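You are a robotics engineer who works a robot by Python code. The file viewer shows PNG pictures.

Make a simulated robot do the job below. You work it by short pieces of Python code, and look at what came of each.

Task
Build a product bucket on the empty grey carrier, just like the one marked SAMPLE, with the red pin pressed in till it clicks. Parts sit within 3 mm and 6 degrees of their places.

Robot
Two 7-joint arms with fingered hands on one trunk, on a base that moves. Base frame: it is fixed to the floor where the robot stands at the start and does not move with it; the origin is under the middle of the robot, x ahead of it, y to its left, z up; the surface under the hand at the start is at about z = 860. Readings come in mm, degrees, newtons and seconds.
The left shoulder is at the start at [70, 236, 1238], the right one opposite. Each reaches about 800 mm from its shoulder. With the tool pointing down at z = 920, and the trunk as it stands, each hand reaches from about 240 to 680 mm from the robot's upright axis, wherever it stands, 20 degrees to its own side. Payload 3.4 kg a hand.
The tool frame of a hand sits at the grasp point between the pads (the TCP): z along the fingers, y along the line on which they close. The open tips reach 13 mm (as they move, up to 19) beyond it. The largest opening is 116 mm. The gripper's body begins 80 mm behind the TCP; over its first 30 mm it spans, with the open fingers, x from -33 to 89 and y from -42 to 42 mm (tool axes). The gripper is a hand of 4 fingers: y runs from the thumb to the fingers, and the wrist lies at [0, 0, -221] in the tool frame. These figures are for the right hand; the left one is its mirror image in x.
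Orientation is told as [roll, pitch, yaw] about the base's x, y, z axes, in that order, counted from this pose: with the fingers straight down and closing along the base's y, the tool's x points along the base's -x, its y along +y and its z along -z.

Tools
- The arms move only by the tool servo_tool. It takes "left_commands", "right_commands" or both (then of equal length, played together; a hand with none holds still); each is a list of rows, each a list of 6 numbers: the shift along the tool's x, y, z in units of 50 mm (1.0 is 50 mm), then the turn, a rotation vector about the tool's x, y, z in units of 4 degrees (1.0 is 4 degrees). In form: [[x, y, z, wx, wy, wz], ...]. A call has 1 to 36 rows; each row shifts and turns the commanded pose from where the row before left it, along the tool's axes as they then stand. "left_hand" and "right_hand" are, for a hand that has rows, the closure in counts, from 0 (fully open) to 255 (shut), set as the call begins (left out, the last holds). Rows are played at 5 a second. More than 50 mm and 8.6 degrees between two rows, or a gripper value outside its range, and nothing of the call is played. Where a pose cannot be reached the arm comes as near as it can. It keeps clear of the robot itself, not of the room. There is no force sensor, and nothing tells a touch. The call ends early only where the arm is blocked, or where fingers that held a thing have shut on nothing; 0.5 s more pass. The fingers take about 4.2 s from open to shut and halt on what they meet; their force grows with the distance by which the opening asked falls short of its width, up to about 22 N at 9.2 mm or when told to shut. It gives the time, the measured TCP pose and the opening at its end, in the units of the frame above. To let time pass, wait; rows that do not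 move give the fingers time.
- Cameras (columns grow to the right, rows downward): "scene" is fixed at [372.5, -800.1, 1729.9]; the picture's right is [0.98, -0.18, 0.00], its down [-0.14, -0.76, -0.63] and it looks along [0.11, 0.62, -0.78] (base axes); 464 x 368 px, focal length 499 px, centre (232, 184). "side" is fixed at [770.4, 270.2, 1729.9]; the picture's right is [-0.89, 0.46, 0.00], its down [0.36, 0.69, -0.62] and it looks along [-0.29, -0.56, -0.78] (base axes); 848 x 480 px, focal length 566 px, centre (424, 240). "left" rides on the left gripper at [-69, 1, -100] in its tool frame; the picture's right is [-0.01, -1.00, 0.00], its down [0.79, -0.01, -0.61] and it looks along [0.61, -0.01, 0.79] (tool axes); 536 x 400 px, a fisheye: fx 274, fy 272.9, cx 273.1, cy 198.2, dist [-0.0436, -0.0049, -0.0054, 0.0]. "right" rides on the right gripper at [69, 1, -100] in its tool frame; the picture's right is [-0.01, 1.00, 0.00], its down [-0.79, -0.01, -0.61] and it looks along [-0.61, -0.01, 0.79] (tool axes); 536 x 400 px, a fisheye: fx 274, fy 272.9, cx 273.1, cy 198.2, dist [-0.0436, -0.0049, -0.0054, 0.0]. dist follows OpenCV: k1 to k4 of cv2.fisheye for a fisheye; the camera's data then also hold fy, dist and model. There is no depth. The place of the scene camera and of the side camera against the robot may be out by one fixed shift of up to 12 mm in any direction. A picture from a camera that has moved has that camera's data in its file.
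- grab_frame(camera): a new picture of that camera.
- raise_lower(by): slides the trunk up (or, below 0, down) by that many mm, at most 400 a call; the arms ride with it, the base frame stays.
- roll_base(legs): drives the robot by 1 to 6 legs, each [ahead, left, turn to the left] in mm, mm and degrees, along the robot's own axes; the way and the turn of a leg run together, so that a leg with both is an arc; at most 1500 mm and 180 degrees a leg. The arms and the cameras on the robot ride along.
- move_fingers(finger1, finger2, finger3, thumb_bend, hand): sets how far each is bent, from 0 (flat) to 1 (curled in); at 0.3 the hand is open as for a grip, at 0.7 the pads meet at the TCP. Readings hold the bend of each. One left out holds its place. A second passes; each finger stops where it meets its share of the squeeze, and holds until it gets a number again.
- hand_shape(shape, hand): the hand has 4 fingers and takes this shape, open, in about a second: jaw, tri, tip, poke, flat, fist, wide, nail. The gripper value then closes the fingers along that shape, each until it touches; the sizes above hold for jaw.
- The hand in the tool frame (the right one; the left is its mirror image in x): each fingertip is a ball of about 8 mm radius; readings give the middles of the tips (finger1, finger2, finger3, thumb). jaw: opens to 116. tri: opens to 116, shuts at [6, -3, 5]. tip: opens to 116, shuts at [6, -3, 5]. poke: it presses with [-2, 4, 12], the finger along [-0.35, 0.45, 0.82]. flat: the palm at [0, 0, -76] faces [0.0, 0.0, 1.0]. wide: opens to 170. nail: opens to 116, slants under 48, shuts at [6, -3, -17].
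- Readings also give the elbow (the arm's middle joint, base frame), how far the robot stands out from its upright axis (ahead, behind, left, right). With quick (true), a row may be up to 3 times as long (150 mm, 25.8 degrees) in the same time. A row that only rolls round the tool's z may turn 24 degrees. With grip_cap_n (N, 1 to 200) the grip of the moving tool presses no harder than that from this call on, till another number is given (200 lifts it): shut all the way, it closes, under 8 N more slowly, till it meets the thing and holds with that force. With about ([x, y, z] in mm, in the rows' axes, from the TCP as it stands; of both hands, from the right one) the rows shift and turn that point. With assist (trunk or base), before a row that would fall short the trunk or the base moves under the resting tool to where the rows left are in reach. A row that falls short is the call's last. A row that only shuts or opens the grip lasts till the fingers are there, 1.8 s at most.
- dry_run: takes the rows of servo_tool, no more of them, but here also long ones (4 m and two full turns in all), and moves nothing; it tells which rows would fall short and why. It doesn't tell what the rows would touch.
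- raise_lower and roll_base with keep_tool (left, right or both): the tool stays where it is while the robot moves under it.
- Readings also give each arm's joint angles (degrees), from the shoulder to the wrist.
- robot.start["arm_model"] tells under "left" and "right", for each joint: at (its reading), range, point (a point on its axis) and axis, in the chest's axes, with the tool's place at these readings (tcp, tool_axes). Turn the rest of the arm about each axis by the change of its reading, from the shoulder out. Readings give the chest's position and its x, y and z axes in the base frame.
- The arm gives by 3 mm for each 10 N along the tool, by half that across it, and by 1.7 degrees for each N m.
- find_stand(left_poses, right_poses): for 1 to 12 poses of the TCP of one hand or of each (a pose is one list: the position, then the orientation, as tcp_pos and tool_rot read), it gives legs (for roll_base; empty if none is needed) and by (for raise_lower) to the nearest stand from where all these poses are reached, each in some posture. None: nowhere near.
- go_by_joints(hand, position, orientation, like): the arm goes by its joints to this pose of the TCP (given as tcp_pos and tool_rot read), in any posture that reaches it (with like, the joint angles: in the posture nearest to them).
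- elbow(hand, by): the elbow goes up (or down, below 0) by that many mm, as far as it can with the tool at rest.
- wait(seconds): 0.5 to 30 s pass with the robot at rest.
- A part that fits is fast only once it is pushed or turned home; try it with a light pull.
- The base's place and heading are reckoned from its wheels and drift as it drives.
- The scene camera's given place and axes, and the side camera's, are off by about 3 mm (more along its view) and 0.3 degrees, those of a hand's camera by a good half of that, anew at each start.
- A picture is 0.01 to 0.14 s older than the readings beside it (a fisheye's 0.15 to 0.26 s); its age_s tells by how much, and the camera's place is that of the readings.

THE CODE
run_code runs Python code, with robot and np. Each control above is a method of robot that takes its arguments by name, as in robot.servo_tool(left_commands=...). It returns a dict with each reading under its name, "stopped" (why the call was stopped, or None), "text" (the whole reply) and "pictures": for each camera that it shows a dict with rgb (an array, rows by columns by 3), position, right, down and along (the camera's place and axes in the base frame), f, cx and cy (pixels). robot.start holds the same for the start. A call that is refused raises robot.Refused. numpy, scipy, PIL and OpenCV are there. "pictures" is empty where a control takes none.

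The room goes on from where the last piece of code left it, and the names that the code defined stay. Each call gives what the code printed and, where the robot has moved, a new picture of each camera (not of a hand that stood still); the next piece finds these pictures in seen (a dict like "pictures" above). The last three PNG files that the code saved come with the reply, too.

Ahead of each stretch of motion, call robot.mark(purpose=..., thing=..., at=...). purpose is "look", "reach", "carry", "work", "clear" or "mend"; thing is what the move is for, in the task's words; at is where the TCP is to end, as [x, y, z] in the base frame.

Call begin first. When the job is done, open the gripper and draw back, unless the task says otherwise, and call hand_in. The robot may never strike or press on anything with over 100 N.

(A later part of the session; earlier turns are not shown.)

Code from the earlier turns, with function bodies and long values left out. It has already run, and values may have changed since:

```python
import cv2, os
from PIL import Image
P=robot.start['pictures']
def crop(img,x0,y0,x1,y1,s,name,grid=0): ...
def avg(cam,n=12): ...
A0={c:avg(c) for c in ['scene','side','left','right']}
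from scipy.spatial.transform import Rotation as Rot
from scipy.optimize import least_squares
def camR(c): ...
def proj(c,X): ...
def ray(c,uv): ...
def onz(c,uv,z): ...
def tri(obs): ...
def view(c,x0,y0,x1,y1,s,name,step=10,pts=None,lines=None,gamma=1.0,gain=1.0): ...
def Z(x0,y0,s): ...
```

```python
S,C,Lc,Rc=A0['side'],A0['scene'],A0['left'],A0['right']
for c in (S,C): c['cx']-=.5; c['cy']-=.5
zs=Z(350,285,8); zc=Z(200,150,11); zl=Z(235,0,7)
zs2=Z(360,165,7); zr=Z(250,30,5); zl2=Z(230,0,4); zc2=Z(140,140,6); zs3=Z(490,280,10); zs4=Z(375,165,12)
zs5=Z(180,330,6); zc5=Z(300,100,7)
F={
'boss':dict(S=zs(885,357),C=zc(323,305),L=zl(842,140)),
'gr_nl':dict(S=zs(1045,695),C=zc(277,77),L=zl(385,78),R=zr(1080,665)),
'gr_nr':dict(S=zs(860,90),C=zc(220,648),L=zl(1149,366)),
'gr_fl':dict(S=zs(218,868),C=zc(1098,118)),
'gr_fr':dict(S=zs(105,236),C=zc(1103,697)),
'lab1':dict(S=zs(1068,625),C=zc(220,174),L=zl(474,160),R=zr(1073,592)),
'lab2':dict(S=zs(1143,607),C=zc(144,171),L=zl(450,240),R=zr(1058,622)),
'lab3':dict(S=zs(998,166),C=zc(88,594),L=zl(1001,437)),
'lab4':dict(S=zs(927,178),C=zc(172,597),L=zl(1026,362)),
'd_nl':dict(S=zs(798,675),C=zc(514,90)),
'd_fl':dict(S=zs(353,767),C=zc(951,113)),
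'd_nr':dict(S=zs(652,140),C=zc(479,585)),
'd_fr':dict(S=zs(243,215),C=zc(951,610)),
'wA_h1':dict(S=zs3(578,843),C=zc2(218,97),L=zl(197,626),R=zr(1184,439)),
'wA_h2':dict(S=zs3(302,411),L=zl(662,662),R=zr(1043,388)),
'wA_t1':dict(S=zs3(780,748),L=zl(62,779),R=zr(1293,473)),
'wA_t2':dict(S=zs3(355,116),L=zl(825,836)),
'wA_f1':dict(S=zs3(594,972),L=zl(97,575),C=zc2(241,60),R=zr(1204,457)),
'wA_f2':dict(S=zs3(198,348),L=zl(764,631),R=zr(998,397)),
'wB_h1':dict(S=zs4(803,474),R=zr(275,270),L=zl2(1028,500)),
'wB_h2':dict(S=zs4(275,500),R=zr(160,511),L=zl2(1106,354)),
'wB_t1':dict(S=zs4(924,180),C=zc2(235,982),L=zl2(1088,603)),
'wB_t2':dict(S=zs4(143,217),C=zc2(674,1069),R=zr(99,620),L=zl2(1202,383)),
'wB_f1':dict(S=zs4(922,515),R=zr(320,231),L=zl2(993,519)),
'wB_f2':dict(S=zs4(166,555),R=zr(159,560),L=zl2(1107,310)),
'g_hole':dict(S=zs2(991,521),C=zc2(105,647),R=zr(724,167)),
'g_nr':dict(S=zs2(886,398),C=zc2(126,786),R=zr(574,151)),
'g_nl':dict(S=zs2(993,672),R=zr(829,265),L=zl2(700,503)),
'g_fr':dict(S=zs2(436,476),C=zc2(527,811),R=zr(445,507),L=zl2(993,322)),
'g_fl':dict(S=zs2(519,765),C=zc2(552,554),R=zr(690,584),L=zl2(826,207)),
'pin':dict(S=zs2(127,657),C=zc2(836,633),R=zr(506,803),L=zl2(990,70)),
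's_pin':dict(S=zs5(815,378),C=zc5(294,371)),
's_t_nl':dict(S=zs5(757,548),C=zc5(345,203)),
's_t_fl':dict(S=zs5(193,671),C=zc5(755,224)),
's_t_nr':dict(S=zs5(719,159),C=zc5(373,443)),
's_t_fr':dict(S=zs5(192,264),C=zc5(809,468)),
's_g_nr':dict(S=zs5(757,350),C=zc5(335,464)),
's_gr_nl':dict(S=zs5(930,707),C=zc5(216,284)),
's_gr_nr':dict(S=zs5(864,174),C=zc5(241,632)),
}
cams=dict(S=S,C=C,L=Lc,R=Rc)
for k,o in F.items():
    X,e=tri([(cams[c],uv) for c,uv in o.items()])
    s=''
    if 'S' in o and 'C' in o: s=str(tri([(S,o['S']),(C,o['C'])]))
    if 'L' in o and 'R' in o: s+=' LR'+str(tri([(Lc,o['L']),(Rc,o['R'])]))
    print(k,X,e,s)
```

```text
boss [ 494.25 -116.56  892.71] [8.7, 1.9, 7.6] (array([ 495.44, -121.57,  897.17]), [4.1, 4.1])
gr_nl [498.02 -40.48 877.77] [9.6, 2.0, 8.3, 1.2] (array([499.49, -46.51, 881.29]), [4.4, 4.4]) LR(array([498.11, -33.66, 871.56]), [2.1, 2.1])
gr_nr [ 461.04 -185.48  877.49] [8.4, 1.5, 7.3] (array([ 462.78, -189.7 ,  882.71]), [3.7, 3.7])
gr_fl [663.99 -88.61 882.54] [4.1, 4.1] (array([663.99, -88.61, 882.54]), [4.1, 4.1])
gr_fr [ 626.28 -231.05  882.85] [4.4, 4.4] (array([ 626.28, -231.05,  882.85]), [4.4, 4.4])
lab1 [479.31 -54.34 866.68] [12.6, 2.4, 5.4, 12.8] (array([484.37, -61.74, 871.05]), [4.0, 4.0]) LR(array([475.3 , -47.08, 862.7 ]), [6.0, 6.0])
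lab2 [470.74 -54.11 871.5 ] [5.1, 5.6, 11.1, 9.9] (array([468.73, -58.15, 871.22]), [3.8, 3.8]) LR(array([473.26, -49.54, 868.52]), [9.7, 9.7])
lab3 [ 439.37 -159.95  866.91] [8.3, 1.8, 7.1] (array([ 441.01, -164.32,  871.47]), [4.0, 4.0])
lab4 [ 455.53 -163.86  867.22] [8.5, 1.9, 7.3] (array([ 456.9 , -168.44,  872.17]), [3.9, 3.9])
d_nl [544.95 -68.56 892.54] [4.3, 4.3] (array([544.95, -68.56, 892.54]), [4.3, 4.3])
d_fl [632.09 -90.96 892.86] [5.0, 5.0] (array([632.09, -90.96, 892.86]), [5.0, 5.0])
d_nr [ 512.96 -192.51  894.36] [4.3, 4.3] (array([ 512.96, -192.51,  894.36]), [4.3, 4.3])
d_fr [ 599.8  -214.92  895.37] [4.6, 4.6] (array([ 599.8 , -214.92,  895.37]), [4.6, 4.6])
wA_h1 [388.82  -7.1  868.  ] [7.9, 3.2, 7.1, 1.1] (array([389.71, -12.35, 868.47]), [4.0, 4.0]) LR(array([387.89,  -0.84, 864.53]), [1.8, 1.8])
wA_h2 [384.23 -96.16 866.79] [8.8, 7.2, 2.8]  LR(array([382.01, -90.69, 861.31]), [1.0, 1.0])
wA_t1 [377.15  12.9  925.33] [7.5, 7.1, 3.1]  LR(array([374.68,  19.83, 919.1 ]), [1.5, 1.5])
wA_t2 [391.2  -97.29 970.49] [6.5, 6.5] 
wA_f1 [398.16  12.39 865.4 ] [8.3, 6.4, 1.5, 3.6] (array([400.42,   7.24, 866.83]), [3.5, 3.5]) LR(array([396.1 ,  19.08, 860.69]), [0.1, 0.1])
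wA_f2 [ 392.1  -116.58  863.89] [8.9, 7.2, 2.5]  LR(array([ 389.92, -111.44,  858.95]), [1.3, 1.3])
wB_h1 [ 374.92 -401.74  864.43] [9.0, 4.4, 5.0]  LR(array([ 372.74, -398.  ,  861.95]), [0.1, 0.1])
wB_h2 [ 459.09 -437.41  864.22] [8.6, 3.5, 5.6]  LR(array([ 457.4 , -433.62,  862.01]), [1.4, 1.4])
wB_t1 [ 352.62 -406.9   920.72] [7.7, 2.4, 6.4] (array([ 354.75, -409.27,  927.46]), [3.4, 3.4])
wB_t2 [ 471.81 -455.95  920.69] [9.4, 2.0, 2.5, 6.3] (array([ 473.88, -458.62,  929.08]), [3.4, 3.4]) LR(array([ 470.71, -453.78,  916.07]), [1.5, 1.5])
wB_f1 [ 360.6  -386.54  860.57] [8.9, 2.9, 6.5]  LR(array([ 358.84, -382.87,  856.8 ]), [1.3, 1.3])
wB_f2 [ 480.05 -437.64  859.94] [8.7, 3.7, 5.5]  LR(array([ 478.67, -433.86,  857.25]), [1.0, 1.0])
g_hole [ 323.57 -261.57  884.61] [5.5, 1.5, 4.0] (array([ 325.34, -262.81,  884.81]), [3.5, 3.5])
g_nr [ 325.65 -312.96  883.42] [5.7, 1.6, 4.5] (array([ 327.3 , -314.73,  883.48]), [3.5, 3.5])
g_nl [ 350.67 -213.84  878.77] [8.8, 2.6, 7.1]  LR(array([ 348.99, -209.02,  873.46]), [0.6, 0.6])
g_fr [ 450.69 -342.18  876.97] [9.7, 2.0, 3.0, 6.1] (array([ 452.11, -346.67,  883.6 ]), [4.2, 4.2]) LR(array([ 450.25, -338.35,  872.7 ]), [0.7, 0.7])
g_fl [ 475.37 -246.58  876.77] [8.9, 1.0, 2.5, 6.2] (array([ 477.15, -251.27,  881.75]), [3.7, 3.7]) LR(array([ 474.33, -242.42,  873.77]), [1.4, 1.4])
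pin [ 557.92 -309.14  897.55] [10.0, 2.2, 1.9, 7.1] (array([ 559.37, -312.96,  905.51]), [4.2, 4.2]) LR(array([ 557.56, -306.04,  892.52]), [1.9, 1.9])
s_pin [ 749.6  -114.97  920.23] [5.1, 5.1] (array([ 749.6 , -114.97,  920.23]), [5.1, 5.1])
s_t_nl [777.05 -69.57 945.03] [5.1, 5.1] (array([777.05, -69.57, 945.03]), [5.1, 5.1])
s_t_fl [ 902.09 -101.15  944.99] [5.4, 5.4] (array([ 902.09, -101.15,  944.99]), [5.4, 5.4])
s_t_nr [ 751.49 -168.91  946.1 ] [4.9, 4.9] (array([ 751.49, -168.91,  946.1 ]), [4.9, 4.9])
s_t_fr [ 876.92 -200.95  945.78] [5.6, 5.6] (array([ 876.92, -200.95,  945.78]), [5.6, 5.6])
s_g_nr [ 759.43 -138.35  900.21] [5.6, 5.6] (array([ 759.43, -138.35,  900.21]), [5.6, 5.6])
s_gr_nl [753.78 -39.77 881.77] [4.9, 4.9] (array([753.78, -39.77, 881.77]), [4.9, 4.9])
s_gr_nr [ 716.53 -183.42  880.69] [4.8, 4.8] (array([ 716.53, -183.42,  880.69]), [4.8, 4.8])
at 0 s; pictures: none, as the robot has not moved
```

```python
F['lab1'].pop('R');F['lab2'].pop('R')
IM={'S':(S,'side'),'C':(C,'scene'),'L':(Lc,'left'),'R':(Rc,'right')}
CAL={k:np.zeros(6) for k in ['side','scene','left','right']}
def corr(c,kind,cal=None):
    p=(cal or CAL)[kind]; R=camR(c); d=dict(c)
    d['position']=c['position']+R.T@p[:3]
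    R2=Rot.from_rotvec(np.radians(p[3:6])).as_matrix().T@R
    d['right'],d['down'],d['along']=R2
    return d
def BA(F,extra=None,sig=0.5):
    names=[k for k in F if len(F[k])>=2]; kinds=list(CAL)
    X0=[tri([(corr(*IM[c]),uv) for c,uv in F[k].items()])[0] for k in names]
    x0=np.r_[np.concatenate([CAL[k] for k in kinds]),np.zeros(3),np.ravel(X0)]
    def res(x):
        cal={k:x[6*i:6*i+6] for i,k in enumerate(kinds)}; sh=x[24:27]; X=x[27:].reshape(-1,3); r=[]
        for n,(c,kind) in IM.items():
            idx=[i for i,k in enumerate(names) if n in F[k]]
            if idx: r.append(((proj(corr(c,kind,cal),X[idx])-np.array([F[names[i]][n] for i in idx]))/sig).ravel())
        for k,c in (('side',S),('scene',C)):
            r.append((cal[k][:3]-camR(c)@sh)/np.array([3,3,5])); r.append(cal[k][3:]/.3)
        for k in ('left','right'):
            r.append(cal[k][:3]/np.array([1.6,1.6,2.5])); r.append(cal[k][3:]/.2)
        r.append(sh/6)
        if extra: r.append(np.atleast_1d(extra(dict(zip(names,X)),cal)))
        return np.concatenate(r)
    o=least_squares(res,x0,loss='soft_l1',f_scale=2)
    for i,k in enumerate(kinds): CAL[k]=o.x[6*i:6*i+6]
    X=dict(zip(names,o.x[27:].reshape(-1,3)))
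    print('cost',o.cost,'shift',o.x[24:27]); print(CAL)
    return X
X=BA(F)
for k in X: print(k,X[k],{c:np.round(proj(corr(*IM[c]),X[k])[0]-uv,1).tolist() for c,uv in F[k].items()})
view(S,500,190,640,340,7,'a.png')
view(Rc,375,35,425,85,20,'b.png',step=5)
view(S,295,365,350,425,16,'c.png',step=5)
```

```text
cost 22.607331422305887 shift [-2.82  5.04 -2.24]
{'side': array([ 7.35,  6.84, -2.06, -0.07,  0.18, -0.17]), 'scene': array([-3.03, -0.84, -0.97,  0.09,  0.13,  0.11]), 'left': array([ 1.84,  0.2 , -1.12,  0.04,  0.  ,  0.14]), 'right': array([ 1.38, -0.15,  0.71, -0.  ,  0.11, -0.04])}
boss [ 492.44 -112.03  891.97] {'S': [0.0, 0.0], 'C': [-0.0, 0.0], 'L': [0.0, -0.1]}
gr_nl [496.89 -35.79 876.17] {'S': [0.3, 0.6], 'C': [0.1, -0.1], 'L': [0.7, -0.0], 'R': [0.4, -0.1]}
gr_nr [ 458.97 -180.93  877.26] {'S': [0.0, -0.4], 'C': [-0.3, 0.1], 'L': [-0.2, -0.4]}
gr_fl [661.76 -79.3  877.18] {'S': [-0.2, 0.0], 'C': [-0.4, -0.0]}
gr_fr [ 623.86 -222.58  876.43] {'S': [-0.1, 0.0], 'C': [-0.1, -0.0]}
lab1 [481.5  -51.72 866.31] {'S': [-0.0, 0.1], 'C': [-0.0, -0.1], 'L': [0.1, 0.0]}
lab2 [465.49 -47.92 866.42] {'S': [0.1, 0.2], 'C': [-0.3, -0.1], 'L': [0.2, -0.1]}
lab3 [ 437.38 -155.49  866.36] {'S': [0.0, -0.4], 'C': [-0.1, 0.1], 'L': [-0.3, -0.2]}
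lab4 [ 453.63 -159.3   866.73] {'S': [-0.1, -0.1], 'C': [0.0, 0.0], 'L': [-0.1, 0.0]}
d_nl [542.37 -58.89 887.72] {'S': [0.0, -0.0], 'C': [0.0, 0.0]}
d_fl [630.05 -81.68 887.62] {'S': [0.2, -0.0], 'C': [0.2, 0.0]}
d_nr [ 510.01 -183.46  888.56] {'S': [0.1, -0.0], 'C': [0.1, 0.0]}
d_fr [ 597.32 -206.27  889.23] {'S': [0.1, -0.0], 'C': [0.1, 0.0]}
wA_h1 [387.19  -2.08 865.59] {'S': [-0.1, -0.2], 'C': [0.3, -0.4], 'L': [-0.1, -0.1], 'R': [-0.1, -0.6]}
wA_h2 [382.12 -92.13 864.3 ] {'S': [0.0, 0.1], 'L': [0.0, 0.1], 'R': [-0.1, 0.2]}
wA_t1 [374.58  17.99 921.67] {'S': [0.0, 0.3], 'L': [0.3, 0.1], 'R': [0.2, 0.1]}
wA_t2 [ 369.   -110.77  923.96] {'S': [0.0, 0.0], 'L': [0.0, -0.0]}
wA_f1 [396.8   17.25 862.52] {'S': [-0.1, -0.1], 'L': [-0.3, 0.2], 'C': [-0.3, 0.1], 'R': [-0.6, 0.5]}
wA_f2 [ 389.99 -112.61  861.79] {'S': [0.1, -0.1], 'L': [-0.0, -0.1], 'R': [-0.0, 0.0]}
wB_h1 [ 373.01 -396.75  864.99] {'S': [0.3, -0.4], 'R': [-0.2, 0.5], 'L': [-0.6, -0.0]}
wB_h2 [ 456.97 -431.94  865.78] {'S': [0.0, -0.4], 'R': [0.1, -0.1], 'L': [-0.1, -0.3]}
wB_t1 [ 350.51 -401.62  920.36] {'S': [-0.1, 0.0], 'C': [0.2, -0.0], 'L': [-0.2, 0.3]}
wB_t2 [ 470.01 -451.77  920.69] {'S': [-0.1, 0.2], 'C': [-0.3, 0.2], 'R': [0.2, 0.1], 'L': [0.4, -0.0]}
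wB_f1 [ 358.97 -381.9   860.98] {'S': [-0.2, 0.0], 'R': [0.1, -0.2], 'L': [0.1, -0.1]}
wB_f2 [ 477.76 -432.08  861.44] {'S': [-0.1, -0.1], 'R': [0.0, -0.0], 'L': [-0.1, -0.0]}
g_hole [ 320.89 -254.16  878.31] {'S': [-0.0, -0.0], 'C': [0.0, 0.2], 'R': [0.2, 0.0]}
g_nr [ 322.97 -306.06  877.08] {'S': [-0.0, -0.0], 'C': [0.1, -0.1], 'R': [-0.0, -0.1]}
g_nl [ 348.83 -209.79  877.37] {'S': [-0.4, 0.6], 'R': [-0.0, 0.1], 'L': [0.1, 0.7]}
g_fr [ 449.09 -338.02  876.61] {'S': [-0.0, 0.3], 'C': [0.5, -0.3], 'R': [-0.3, -0.1], 'L': [-0.1, 0.6]}
g_fl [ 473.77 -242.63  876.56] {'S': [-0.2, -0.4], 'C': [-0.2, -0.3], 'R': [-0.2, -0.2], 'L': [-0.2, -0.2]}
pin [ 556.18 -305.2   897.43] {'S': [0.1, 0.3], 'C': [-0.2, 0.5], 'R': [0.4, 0.1], 'L': [0.5, -0.3]}
s_pin [ 748.15 -106.2   914.63] {'S': [0.1, -0.0], 'C': [0.1, 0.0]}
s_t_nl [775.78 -60.66 939.85] {'S': [0.0, 0.0], 'C': [0.0, 0.0]}
s_t_fl [901.53 -92.88 939.04] {'S': [-0.0, -0.0], 'C': [-0.1, 0.0]}
s_t_nr [ 750.   -160.51  940.28] {'S': [-0.0, -0.0], 'C': [-0.0, -0.0]}
s_t_fr [ 876.31 -193.3   939.31] {'S': [0.1, 0.0], 'C': [0.1, -0.0]}
s_g_nr [ 758.13 -129.79  894.26] {'S': [0.2, 0.0], 'C': [0.4, 0.0]}
s_gr_nl [752.2  -30.53 876.47] {'S': [-0.1, 0.0], 'C': [-0.1, -0.0]}
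s_gr_nr [ 714.69 -174.92  874.4 ] {'S': [-0.1, 0.0], 'C': [-0.1, -0.0]}
at 0 s; pictures: a.png, b.png, c.png
```

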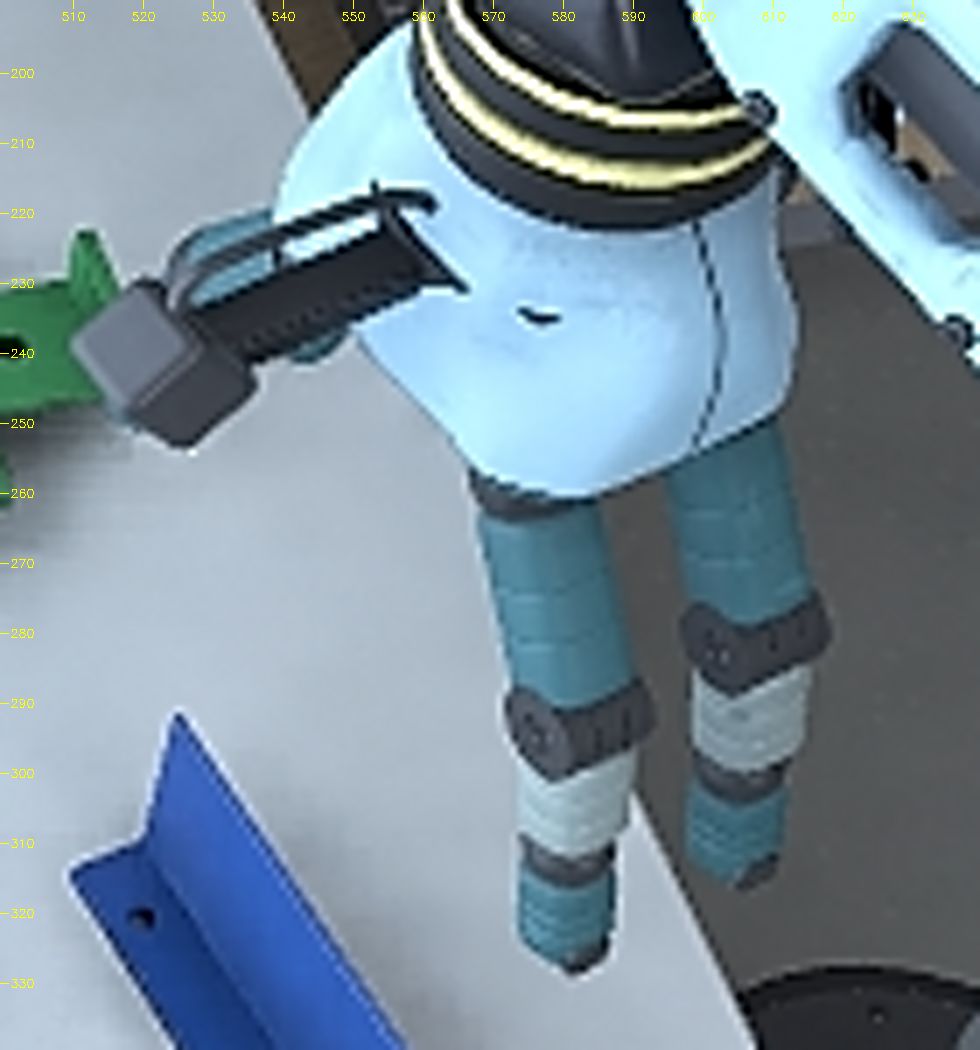

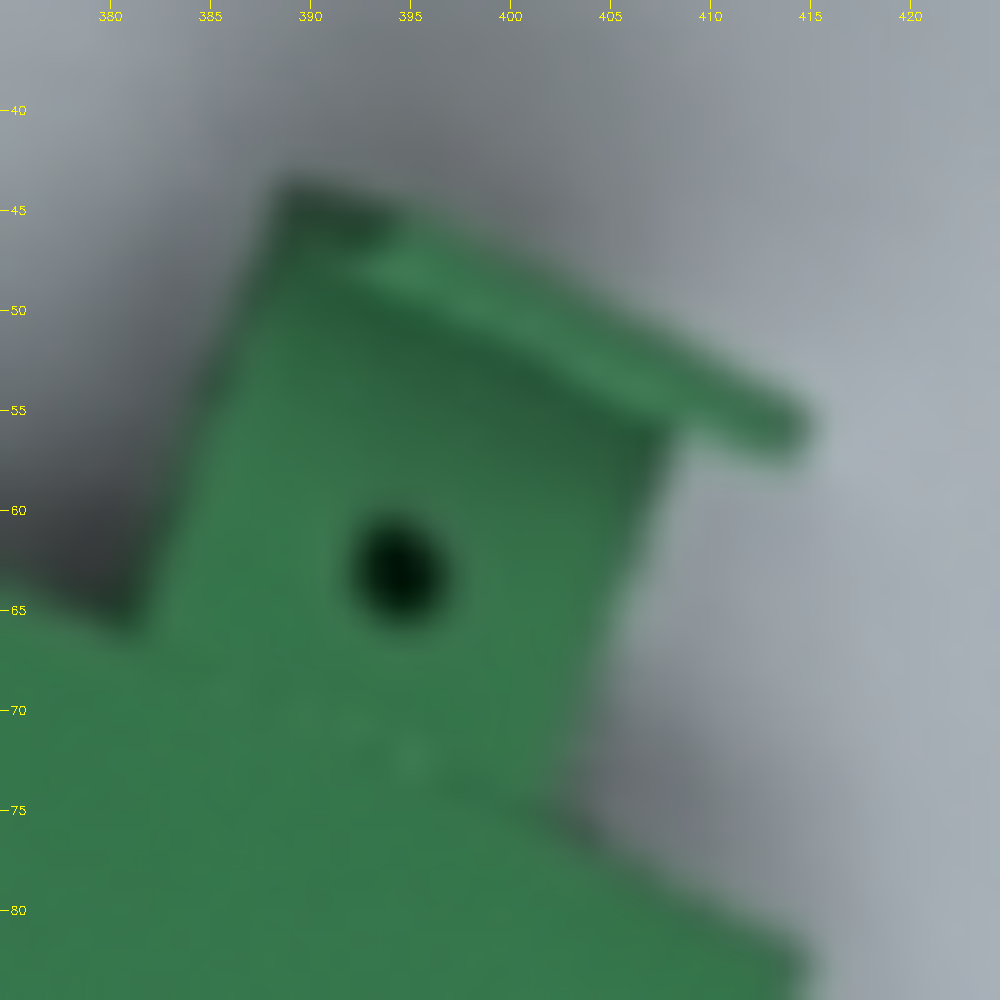

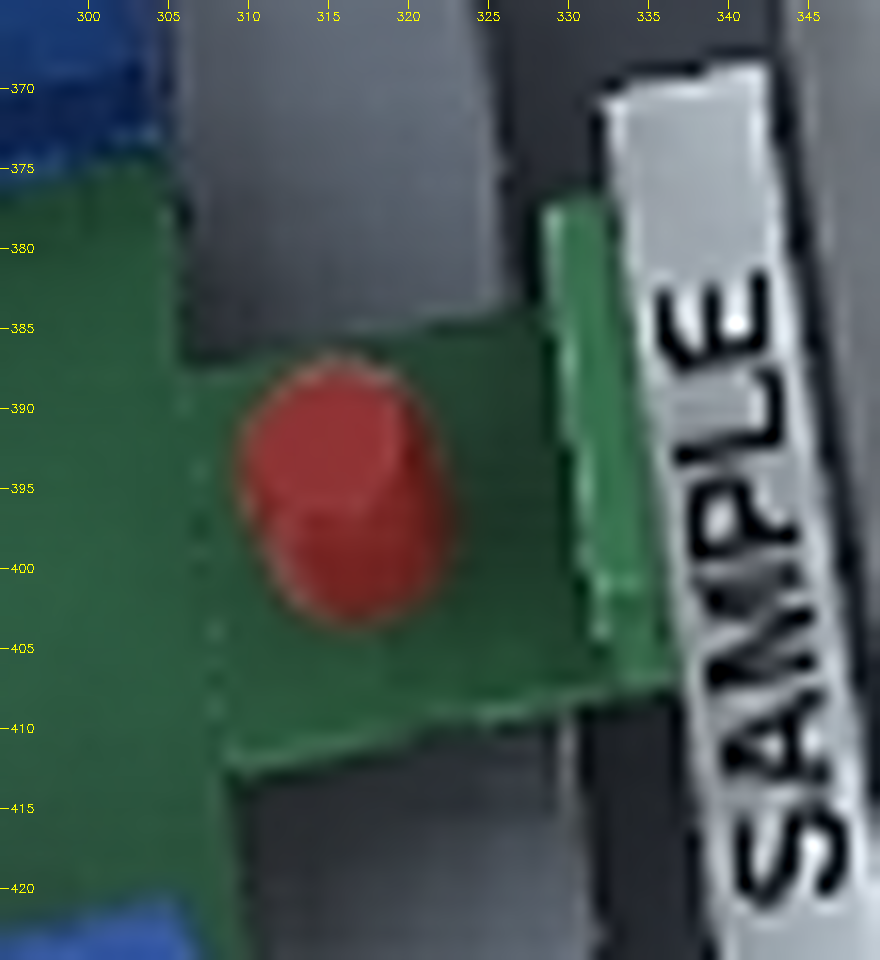

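```python
from scipy.spatial.transform import Slerp
R0=np.diag([-1.,1,-1])
def RM(rpy): return Rot.from_euler('xyz',rpy,degrees=True).as_matrix()@R0
def RPY(R): return Rot.from_matrix(R@R0.T).as_euler('xyz',degrees=True)
def pose(r,h): return np.array(r[h+'_tcp_pos'],float),RM(r[h+'_tool_rot'])
last=robot.start
CMD={h:pose(last,h) for h in ('left','right')}
def path(p0,R0_,wps,n=None,vmax=40,wmax=7.0,blend=0.35,ease=True):
    # smooth path through waypoints (corners rounded); returns list of poses
    Ps=[np.array(p0,float)]+[np.array(w[0],float) for w in wps]
    Rs=[R0_]+[(RM(w[1]) if np.shape(w[1])==(3,) else w[1]) for w in wps]
    L=[max(np.linalg.norm(Ps[i+1]-Ps[i])/vmax,np.degrees(Rot.from_matrix(Rs[i].T@Rs[i+1]).magnitude())/wmax,1e-3) for i in range(len(wps))]
    s=np.r_[0,np.cumsum(L)]; sl=Slerp(s,Rot.from_matrix(Rs)); Ps=np.array(Ps)
    lin=lambda t:np.array([np.interp(t,s,Ps[:,k]) for k in range(3)])
    def at(t):
        for i in range(1,len(s)-1):
            b=blend*min(L[i-1],L[i])
            if abs(t-s[i])<b:
                q=(t-s[i]+b)/(2*b); return (1-q)**2*lin(s[i]-b)+2*q*(1-q)*Ps[i]+q*q*lin(s[i]+b)
        return lin(t)
    if n is None: n=int(np.ceil(s[-1]+(1.8 if ease else 0)))
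    w=np.ones(n)
    if ease and n>=5: w[[0,-1]]=.35; w[[1,-2]]=.75
    elif ease and n>=3: w[[0,-1]]=.55
    ts=np.minimum(np.cumsum(w)/w.sum()*s[-1],s[-1])
    return [(at(t),sl(t).as_matrix()) for t in ts]
def torows(p,R,poses):
    rows=[]
    for q,Q in poses:
        rows.append(np.r_[R.T@(q-p)/50,np.degrees(Rot.from_matrix(R.T@Q).as_rotvec())/4].tolist()); p,R=q,Q
    return rows
def show(r,hs=('right',)):
    print('t',r['time_s'],'stopped',r['stopped'],'chest',r['chest position'],'base',r['robot x, y, heading'])
    for h in hs:
        print(h,r[h+'_tcp_pos'],r[h+'_tool_rot'],'w',r[h+'_grip_width'],'| cmd',CMD[h][0],RPY(CMD[h][1]),'| q',r[h+'_joint angles'],'elbow',r[h+'_elbow'])
        print('   tips',r[h+'_fingertips'],r[h+'_bend'])
def go(wps,h='right',n=None,grip=None,vmax=40,wmax=7.0,ease=True,blend=.35,**kw):
    global last
    ps=path(*CMD[h],wps,n,vmax,wmax,blend,ease); a={h+'_commands':torows(*CMD[h],ps)}
    if grip is not None: a[h+'_hand']=grip
    last=robot.servo_tool(**a,**kw); CMD[h]=ps[-1]
    show(last,(h,))
    if last['stopped']: print(last['text'])
    return last
def dry(wps,h='right',**kw):
    ps=[(np.array(w[0],float),RM(w[1]) if np.shape(w[1])==(3,) else w[1]) for w in wps]
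    r=robot.dry_run(**{h+'_commands':torows(*CMD[h],ps)}); print(r['text'][:900]); return r
Lk=corr(*IM['L'])
for uv in [(103,24),(88,73),(47,80),(50,22),(132,125)]: print(uv,onz(Lk,uv,865))
# left hand parking pose with its camera on the carrier
RL=RM([0,50,100]); camL=np.array([450,215,990.]); pL=camL-RL@np.array([-69,1,-100.])
print('pL',pL,'z',RL[:,2],'along',RL@np.array([.61,0,.79]),'wrist',pL-221*RL[:,2])
for t in ([19,74,13],[-19,74,13],[19,-74,13],[-19,-74,13]): print(pL+RL@np.array(t))
dry([(pL,RL)],'left')
dry([([410,-427,990],[0,0,-22.8]),([410,-427,905],[0,0,-22.8]),([410,-427,980],[0,0,-22.8]),([583,-82,980],[0,0,-14.6]),([583,-82,920],[0,0,-14.6]),([583,-82,990],[0,0,-14.6]),
 ([372,-46,990],[0,0,87]),([372,-46,905],[0,0,87]),([372,-46,990],[0,0,87]),([556,-183,990],[0,0,-14.6]),([556,-183,920],[0,0,-14.6]),([556,-183,990],[0,0,-14.6]),
 ([295,-247,990],[0,0,75.4]),([295,-247,895],[0,0,75.4]),([320,-67,915],[0,0,75.4]),([465,-105,915],[0,0,75.4])])
```

```text
(103, 24) [518.58 229.67 865.  ]
(88, 73) [445.32 269.55 865.  ]
(47, 80) [459.86 376.67 865.  ]
(50, 22) [570.79 355.95 865.  ]
(132, 125) [344.69 201.09 865.  ]
pL [471.99  96.05 978.58] z [ 0.13 -0.75 -0.64] along [ 0.17 -0.98 -0.04] wrist [ 442.59  262.78 1120.63]
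[402.96  61.37 984.78]
[398.72  85.42 955.67]
[548.71  87.07 984.78]
[544.47 111.12 955.67]
every row is in reach
left fingertips at the last pose, as now bent (base frame): [[404.0, 94.0, 961.0], [408.0, 70.0, 990.0], [538.0, 93.0, 990.0], [534.0, 117.0, 961.0]]
right hand would fall short: row 7, 8, 9, 10, 13, 16 (row 7: the arm would meet the other arm; short by 110.0 mm and 52.0 degrees; the last pose is in reach with the trunk moved by 50.0 mm; with assist the robot looks for a place from which the rows are in reach)
right fingertips at the last pose, as now bent (base frame): [[394.0, -107.0, 909.0], [404.0, -70.0, 909.0], [532.0, -103.0, 909.0], [522.0, -140.0, 909.0]]
at 0 s; pictures: scene, side
```

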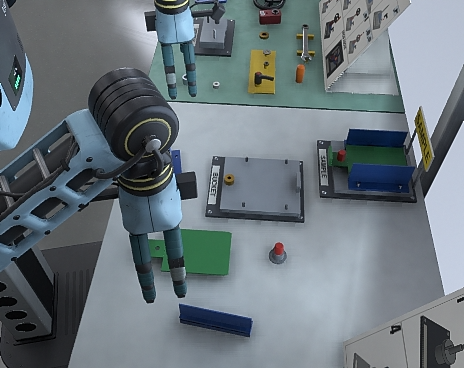

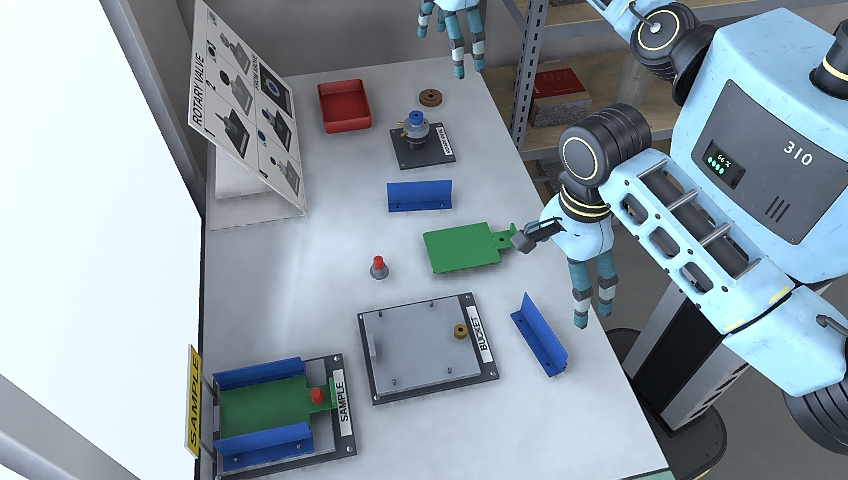

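```python
AM=robot.start['arm_model']
def fk(q,h='right',r=None):
    r=r or last; m=AM[h]; R=np.eye(3); t=np.zeros(3); pts=[]
    for i in range(7):
        a=np.array(m['axis'][i]);a=a/np.linalg.norm(a); p=np.array(m['point'][i]); pts.append(R@p+t)
        Ri=Rot.from_rotvec(a*np.radians(q[i]-m['at'][i])).as_matrix()
        t=R@(p-Ri@p)+t; R=R@Ri
    Cx=np.array(r['chest axes']).T; c=np.array(r['chest position'])
    return c+Cx@(R@np.array(m['tcp'])+t),Cx@R@np.array(m['tool_axes']).T,[c+Cx@p for p in pts]
def ik(p,R,q0,h='right',w=0.02):
    rg=np.array(AM[h]['range'],float); q0=np.clip(q0,rg[:,0]+.01,rg[:,1]-.01)
    def res(q):
        a,B,_=fk(q,h); return np.r_[a-p,np.degrees(Rot.from_matrix(R.T@B).as_rotvec())*4,w*(q-q0)]
    o=least_squares(res,q0,bounds=(rg[:,0],rg[:,1])); return o.x,np.linalg.norm(o.fun[:6])
def sim(wps,h='right'):
    q=np.array(last[h+'_joint angles'],float); p,R=CMD[h]
    for w in wps:
        for p2,R2 in path(p,R,[w],ease=False): q,e=ik(p2,R2,q,h)
        p,R=p2,R2; print(w[0],RPY(R).round(),'q',q.round(),'err',round(e,1),'elbow',fk(q,h)[2][3].round())
sim([(pL,RL)],'left')
base=[([410,-427,990],[0,0,-22.8]),([410,-427,905],[0,0,-22.8]),([583,-82,960],[0,0,-14.6]),([583,-82,920],[0,0,-14.6]),
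 ([372,-46,970],[0,0,87]),([372,-46,905],[0,0,87]),([556,-183,990],[0,0,-14.6]),([556,-183,920],[0,0,-14.6])]
sim(base+[([295,-247,895],[0,0,75.4]),([320,-67,915],[0,0,75.4]),([465,-105,915],[0,0,75.4])])
print()
sim(base+[([295,-247,895],[0,0,-104.6]),([320,-67,915],[0,0,-104.6]),([465,-105,915],[0,0,-104.6])])
```

```text
[471.99  96.05 978.58] [  0.  50. 100.] q [ 57.  59. -71. 107. -72.  47.  39.] err 0.0 elbow [ 211.  458. 1156.]
[410, -427, 990] [  0.   0. -23.] q [ 29.  83. -30. 107.  84. -91. -47.] err 0.0 elbow [ 115. -505. 1207.]
[410, -427, 905] [  0.   0. -23.] q [ 23.  78. -35. 103.  77. -81. -48.] err 0.0 elbow [ 119. -500. 1181.]
[583, -82, 960] [  0.   0. -15.] q [  67.    7.  -56.   55.   53. -100.  -38.] err 0.0 elbow [ 329. -247. 1147.]
[583, -82, 920] [  0.   0. -15.] q [ 64.   6. -57.  52.  52. -95. -39.] err 0.0 elbow [ 324. -242. 1133.]
[372, -46, 970] [ 0.  0. 87.] q [  59.   26.  -68.  115.   67. -107.  -97.] err 0.0 elbow [ 296. -331. 1114.]
[372, -46, 905] [ 0.  0. 87.] q [  54.   27.  -74.  111.   59.  -99. -100.] err 0.0 elbow [ 281. -335. 1093.]
[556, -183, 990] [  0.   0. -15.] q [  63.   27.  -52.   76.   59. -107.  -39.] err 0.0 elbow [ 304. -339. 1139.]
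[556, -183, 920] [  0.   0. -15.] q [ 57.  26. -54.  73.  56. -98. -41.] err 0.0 elbow [ 294. -336. 1114.]
[295, -247, 895] [ 0.  0. 75.] q [  34.   77.  -61.  139.   62.  -82. -104.] err 0.0 elbow [ 129. -496. 1174.]
[320, -67, 915] [ 0.  0. 75.] q [  46.   32.  -70.  125.   56. -105.  -84.] err 0.0 elbow [ 253. -358. 1073.]
[465, -105, 915] [ 0.  0. 75.] q [  55.   29.  -64.   96.   60.  -99. -108.] err 0.0 elbow [ 282. -347. 1104.]

[410, -427, 990] [  0.   0. -23.] q [ 29.  83. -30. 107.  84. -91. -47.] err 0.0 elbow [ 115. -505. 1207.]
[410, -427, 905] [  0.   0. -23.] q [ 23.  78. -35. 103.  77. -81. -48.] err 0.0 elbow [ 119. -500. 1181.]
[583, -82, 960] [  0.   0. -15.] q [  67.    7.  -56.   55.   53. -100.  -38.] err 0.0 elbow [ 329. -247. 1147.]
[583, -82, 920] [  0.   0. -15.] q [ 64.   6. -57.  52.  52. -95. -39.] err 0.0 elbow [ 324. -242. 1133.]
[372, -46, 970] [ 0.  0. 87.] q [  59.   26.  -68.  115.   67. -107.  -97.] err 0.0 elbow [ 296. -331. 1114.]
[372, -46, 905] [ 0.  0. 87.] q [  54.   27.  -74.  111.   59.  -99. -100.] err 0.0 elbow [ 281. -335. 1093.]
[556, -183, 990] [  0.   0. -15.] q [  63.   27.  -52.   76.   59. -107.  -39.] err 0.0 elbow [ 304. -339. 1139.]
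[556, -183, 920] [  0.   0. -15.] q [ 57.  26. -54.  73.  56. -98. -41.] err 0.0 elbow [ 294. -336. 1114.]
[295, -247, 895] [   0.    0. -105.] q [  2.  66. -27. 139.  56. -93.  69.] err 0.0 elbow [  99. -480. 1116.]
[320, -67, 915] [   0.    0. -105.] q [  31.   26.  -57.  125.   45. -115.   87.] err 0.0 elbow [ 217. -332. 1027.]
[465, -105, 915] [   0.    0. -105.] q [  44.   23.  -51.   96.   49. -107.   66.] err 0.0 elbow [ 265. -323. 1065.]
at 0 s; pictures: none, as the robot has not moved
```

```python
def go2(wl,wr,n,gl=None,gr=None,**kw):
    global last
    pl=path(*CMD['left'],wl,n); pr=path(*CMD['right'],wr,n)
    a=dict(left_commands=torows(*CMD['left'],pl),right_commands=torows(*CMD['right'],pr))
    if gl is not None:a['left_hand']=gl
    if gr is not None:a['right_hand']=gr
    last=robot.servo_tool(**a,**kw); CMD['left']=pl[-1];CMD['right']=pr[-1]; show(last,('left','right'))
    if last['stopped']: print(last['text'])
robot.mark(purpose='reach',thing='first blue side wall',at=[410,-427,950])
go2([(pL,RL)],[([410.3,-426.5,950],[0,0,-22.75])],17,gr=150)
```

```text
t 4.7 stopped None chest [1.9, -0.1, 1237.8] base [-0.2, -1.6, -0.1]
left [470.3, 97.2, 977.9] [-0.1, 50.2, 100.1] w 115.8 | cmd [471.99  96.05 978.58] [  0.  50. 100.] | q [57.7, 60.7, -72.6, 107.8, -71.0, 45.6, 38.7] elbow [207.2, 461.7, 1158.4]
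   tips [[-18.9, 65.5, 5.0], [19.0, 65.8, 5.2], [18.4, -65.8, 4.6], [-19.1, -65.7, 5.1]] [0.3, 0.3, 0.3, 0.3]
right [407.8, -426.4, 949.1] [0.0, 0.0, -22.8] w 47.8 | cmd [ 410.3 -426.5  950. ] [  0.     0.   -22.75] | q [21.5, 82.2, -28.6, 106.8, 81.1, -85.3, -46.8] elbow [110.4, -505.0, 1201.8]
   tips [[19.1, 32.4, 3.5], [-19.0, 31.6, 4.8], [-18.4, -32.0, 3.7], [19.5, -31.9, 4.5]] [0.54, 0.54, 0.54, 0.54]
at 5 s; pictures: scene, right, left, side
```

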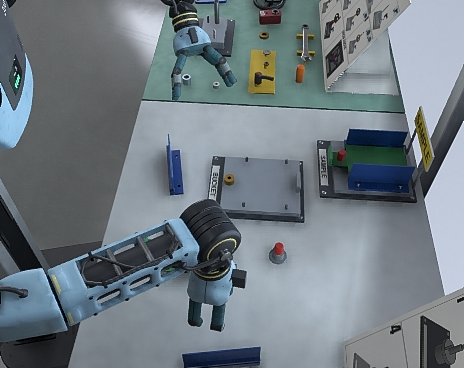

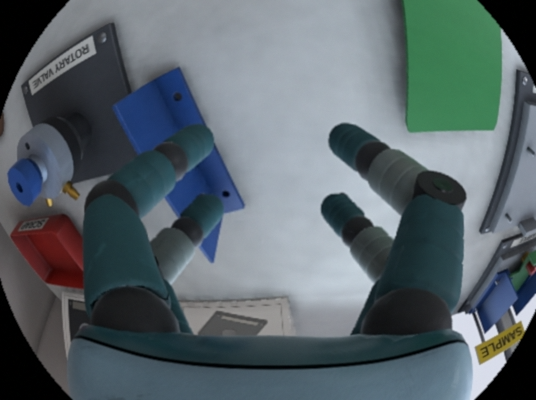

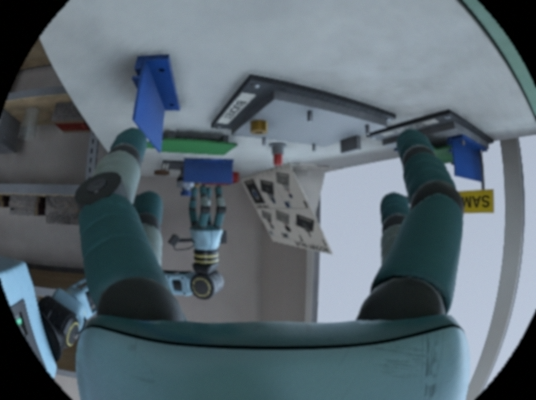

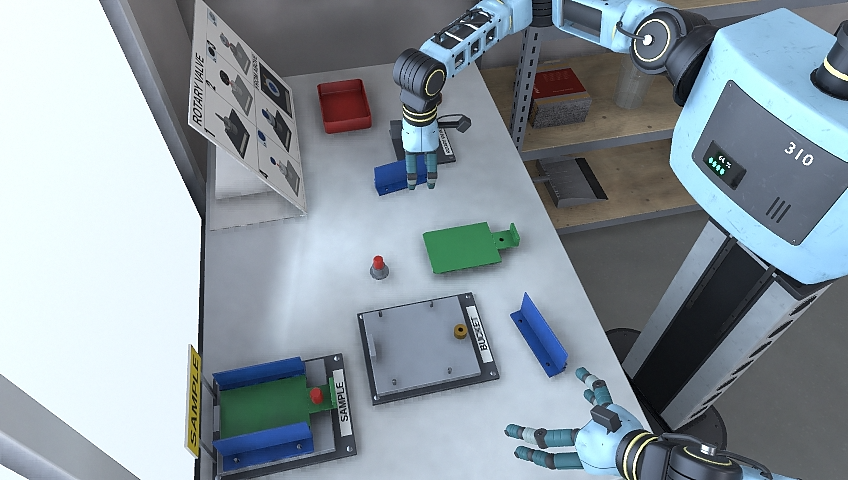

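```python
print(last['text'])
def snap(cam,n=6):
    p=avg(cam,n)
    if cam in('side','scene'): p['cx']-=.5;p['cy']-=.5
    return p
A1={c:snap(c) for c in ['scene','side','left','right']}
view(A1['side'],360,110,480,215,9,'a.png')
view(A1['right'],0,10,300,290,4,'b.png',step=20)
view(A1['left'],150,130,300,230,8,'c.png')
```

```text
time_s: 4.7
left_tcp_pos: [470.3, 97.2, 977.9]
left_tool_rot: [-0.1, 50.2, 100.1]
left_grip_width: 115.8
left_shape: jaw
left_bend: [0.3, 0.3, 0.3, 0.3]
left_fingertips: [[-18.9, 65.5, 5.0], [19.0, 65.8, 5.2], [18.4, -65.8, 4.6], [-19.1, -65.7, 5.1]]
left_joint angles: [57.7, 60.7, -72.6, 107.8, -71.0, 45.6, 38.7]
left_elbow: [207.2, 461.7, 1158.4]
right_tcp_pos: [407.8, -426.4, 949.1]
right_tool_rot: [0.0, 0.0, -22.8]
right_grip_width: 47.8
right_shape: jaw
right_bend: [0.54, 0.54, 0.54, 0.54]
right_fingertips: [[19.1, 32.4, 3.5], [-19.0, 31.6, 4.8], [-18.4, -32.0, 3.7], [19.5, -31.9, 4.5]]
right_joint angles: [21.5, 82.2, -28.6, 106.8, 81.1, -85.3, -46.8]
right_elbow: [110.4, -505.0, 1201.8]
left joints allow a turn about the tool's z of: [210.0, -140.0]
right joints allow a turn about the tool's z of: [220.0, -120.0]
trunk travel left (down, up): [-744.0, 196.0]
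robot x, y, heading: [-0.2, -1.6, -0.1]
stands out: [550.0, 263.0, 531.0, 570.0]
chest position: [1.9, -0.1, 1237.8]
chest axes: [[1.0, 0.0, -0.0021], [0.0, 1.0, 0.0005], [0.0021, -0.0005, 1.0]]
at 5 s; pictures: a.png, b.png, c.png
```

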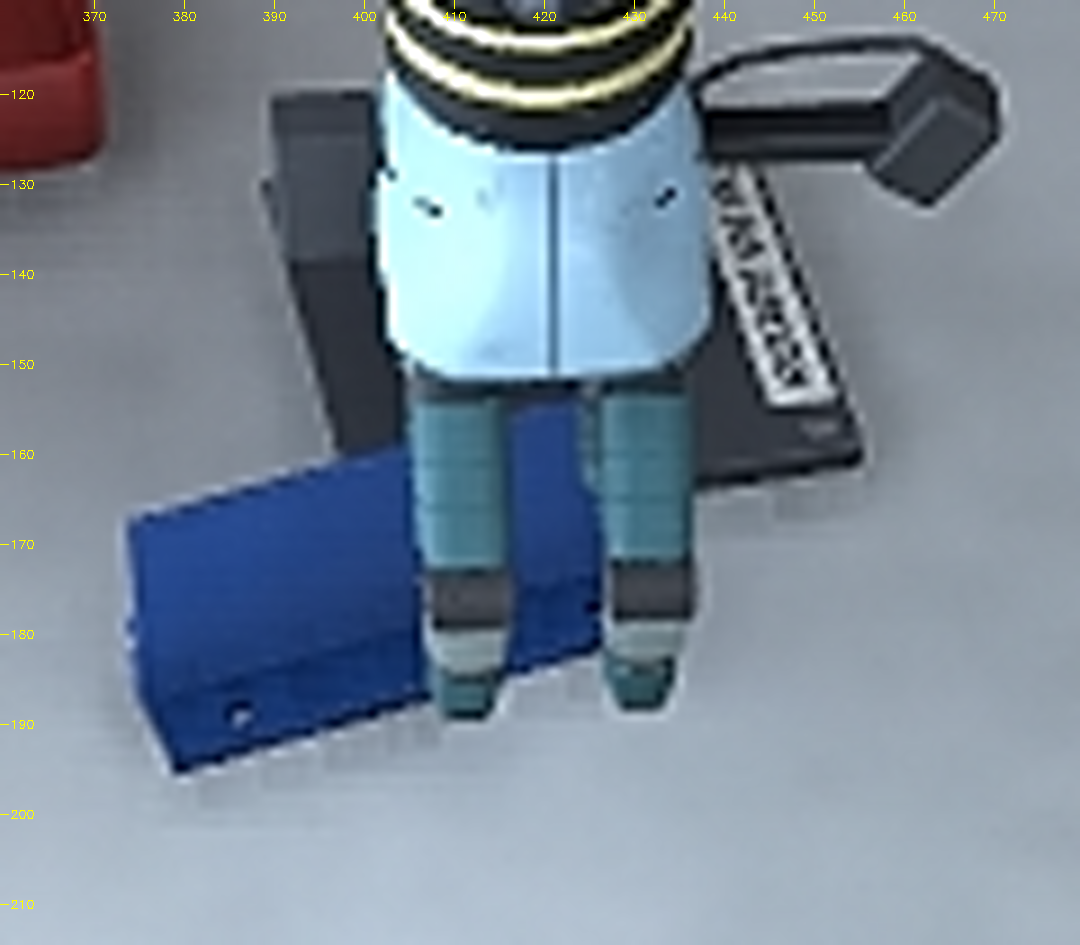

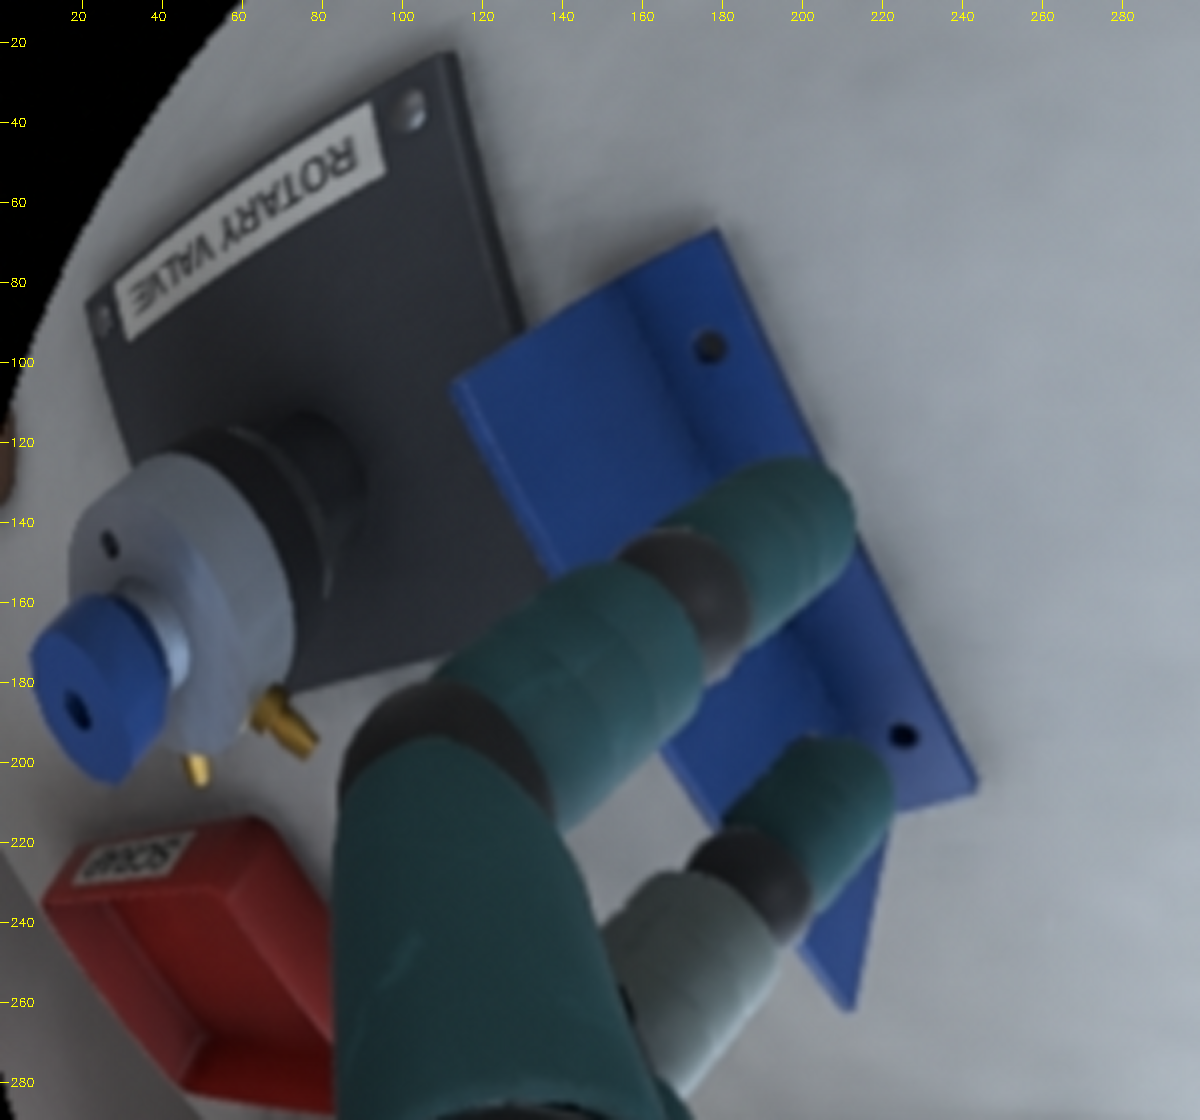

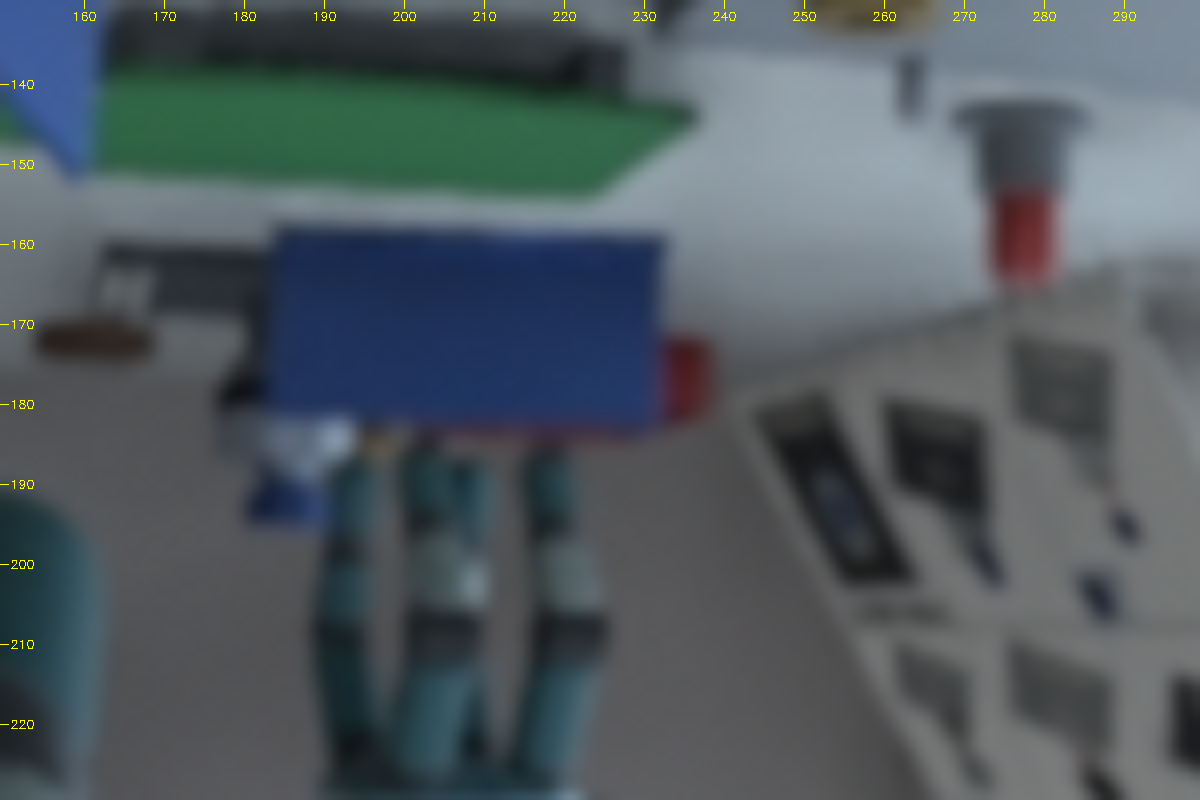

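```python
IM['S1']=(A1['side'],'side');IM['C1']=(A1['scene'],'scene');IM['L1']=(A1['left'],'left');IM['R1']=(A1['right'],'right')
K=lambda n:corr(*IM[n])
za=Z(360,110,9);zb=Z(0,10,4);zc_=Z(150,130,8)
G={'h1':dict(R1=zb(710,347)),'h2':dict(R1=zb(903,736),S1=za(240,713)),
't1':dict(R1=zb(453,384),L1=zc_(266,421)),'t2':dict(R1=zb(850,1012),S1=za(127,520),L1=zc_(657,430)),
'f1':dict(R1=zb(717,229),L1=zc_(274,228)),'f2':dict(R1=zb(979,788),S1=za(174,772),L1=zc_(667,236)),
'knob':dict(R1=zb(78,711),S=(416,114),R=(168,81))}
for k,o in G.items():
    print(k,onz(K('R1'),o['R1'],920.5 if k[0]=='t' else 864), tri([(K(c),uv) for c,uv in o.items()]) if len(o)>1 else '')
print(A1['right']['position'],pose(last,'right')[1].T@(A1['right']['position']-pose(last,'right')[0]), pose(robot.start,'right')[1].T@(Rc['position']-pose(robot.start,'right')[0]))
view(K('L1'),115,40,400,175,5,'a.png',pts=[X[k] for k in X if k[0] in 'bdg' or k[:2]=='wA' or k[:3] in('lab','pin')])
view(K('L1'),120,45,190,125,14,'b.png',step=5,gamma=.6)
view(K('C1'),155,125,195,205,13,'c.png',step=5,gamma=.7)
```

```text
h1 [ 363.25 -481.38  864.  ] 
h2 [ 453.75 -489.8   864.  ] (array([ 455.48, -491.03,  860.66]), [0.4, 0.4])
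t1 [ 342.23 -492.33  920.5 ] (array([ 341.65, -493.55,  918.66]), [0.5, 0.5])
t2 [ 471.92 -503.65  920.5 ] (array([ 472.67, -504.89,  918.95]), [0.6, 1.2, 1.6])
f1 [ 344.56 -469.24  864.  ] (array([ 344.43, -471.28,  858.52]), [0.1, 0.1])
f2 [ 472.69 -481.41  864.  ] (array([ 474.78, -483.49,  857.8 ]), [1.8, 1.2, 2.6])
knob [ 329.65 -744.59  864.  ] (array([ 338.33, -581.86,  950.41]), [1.2, 0.4, 1.0])
[ 344.6 -401.5 1047.4] [ 67.91  -1.54 -98.3 ] [ 68.    -0.25 -99.2 ]
at 5 s; pictures: a.png, b.png, c.png
```

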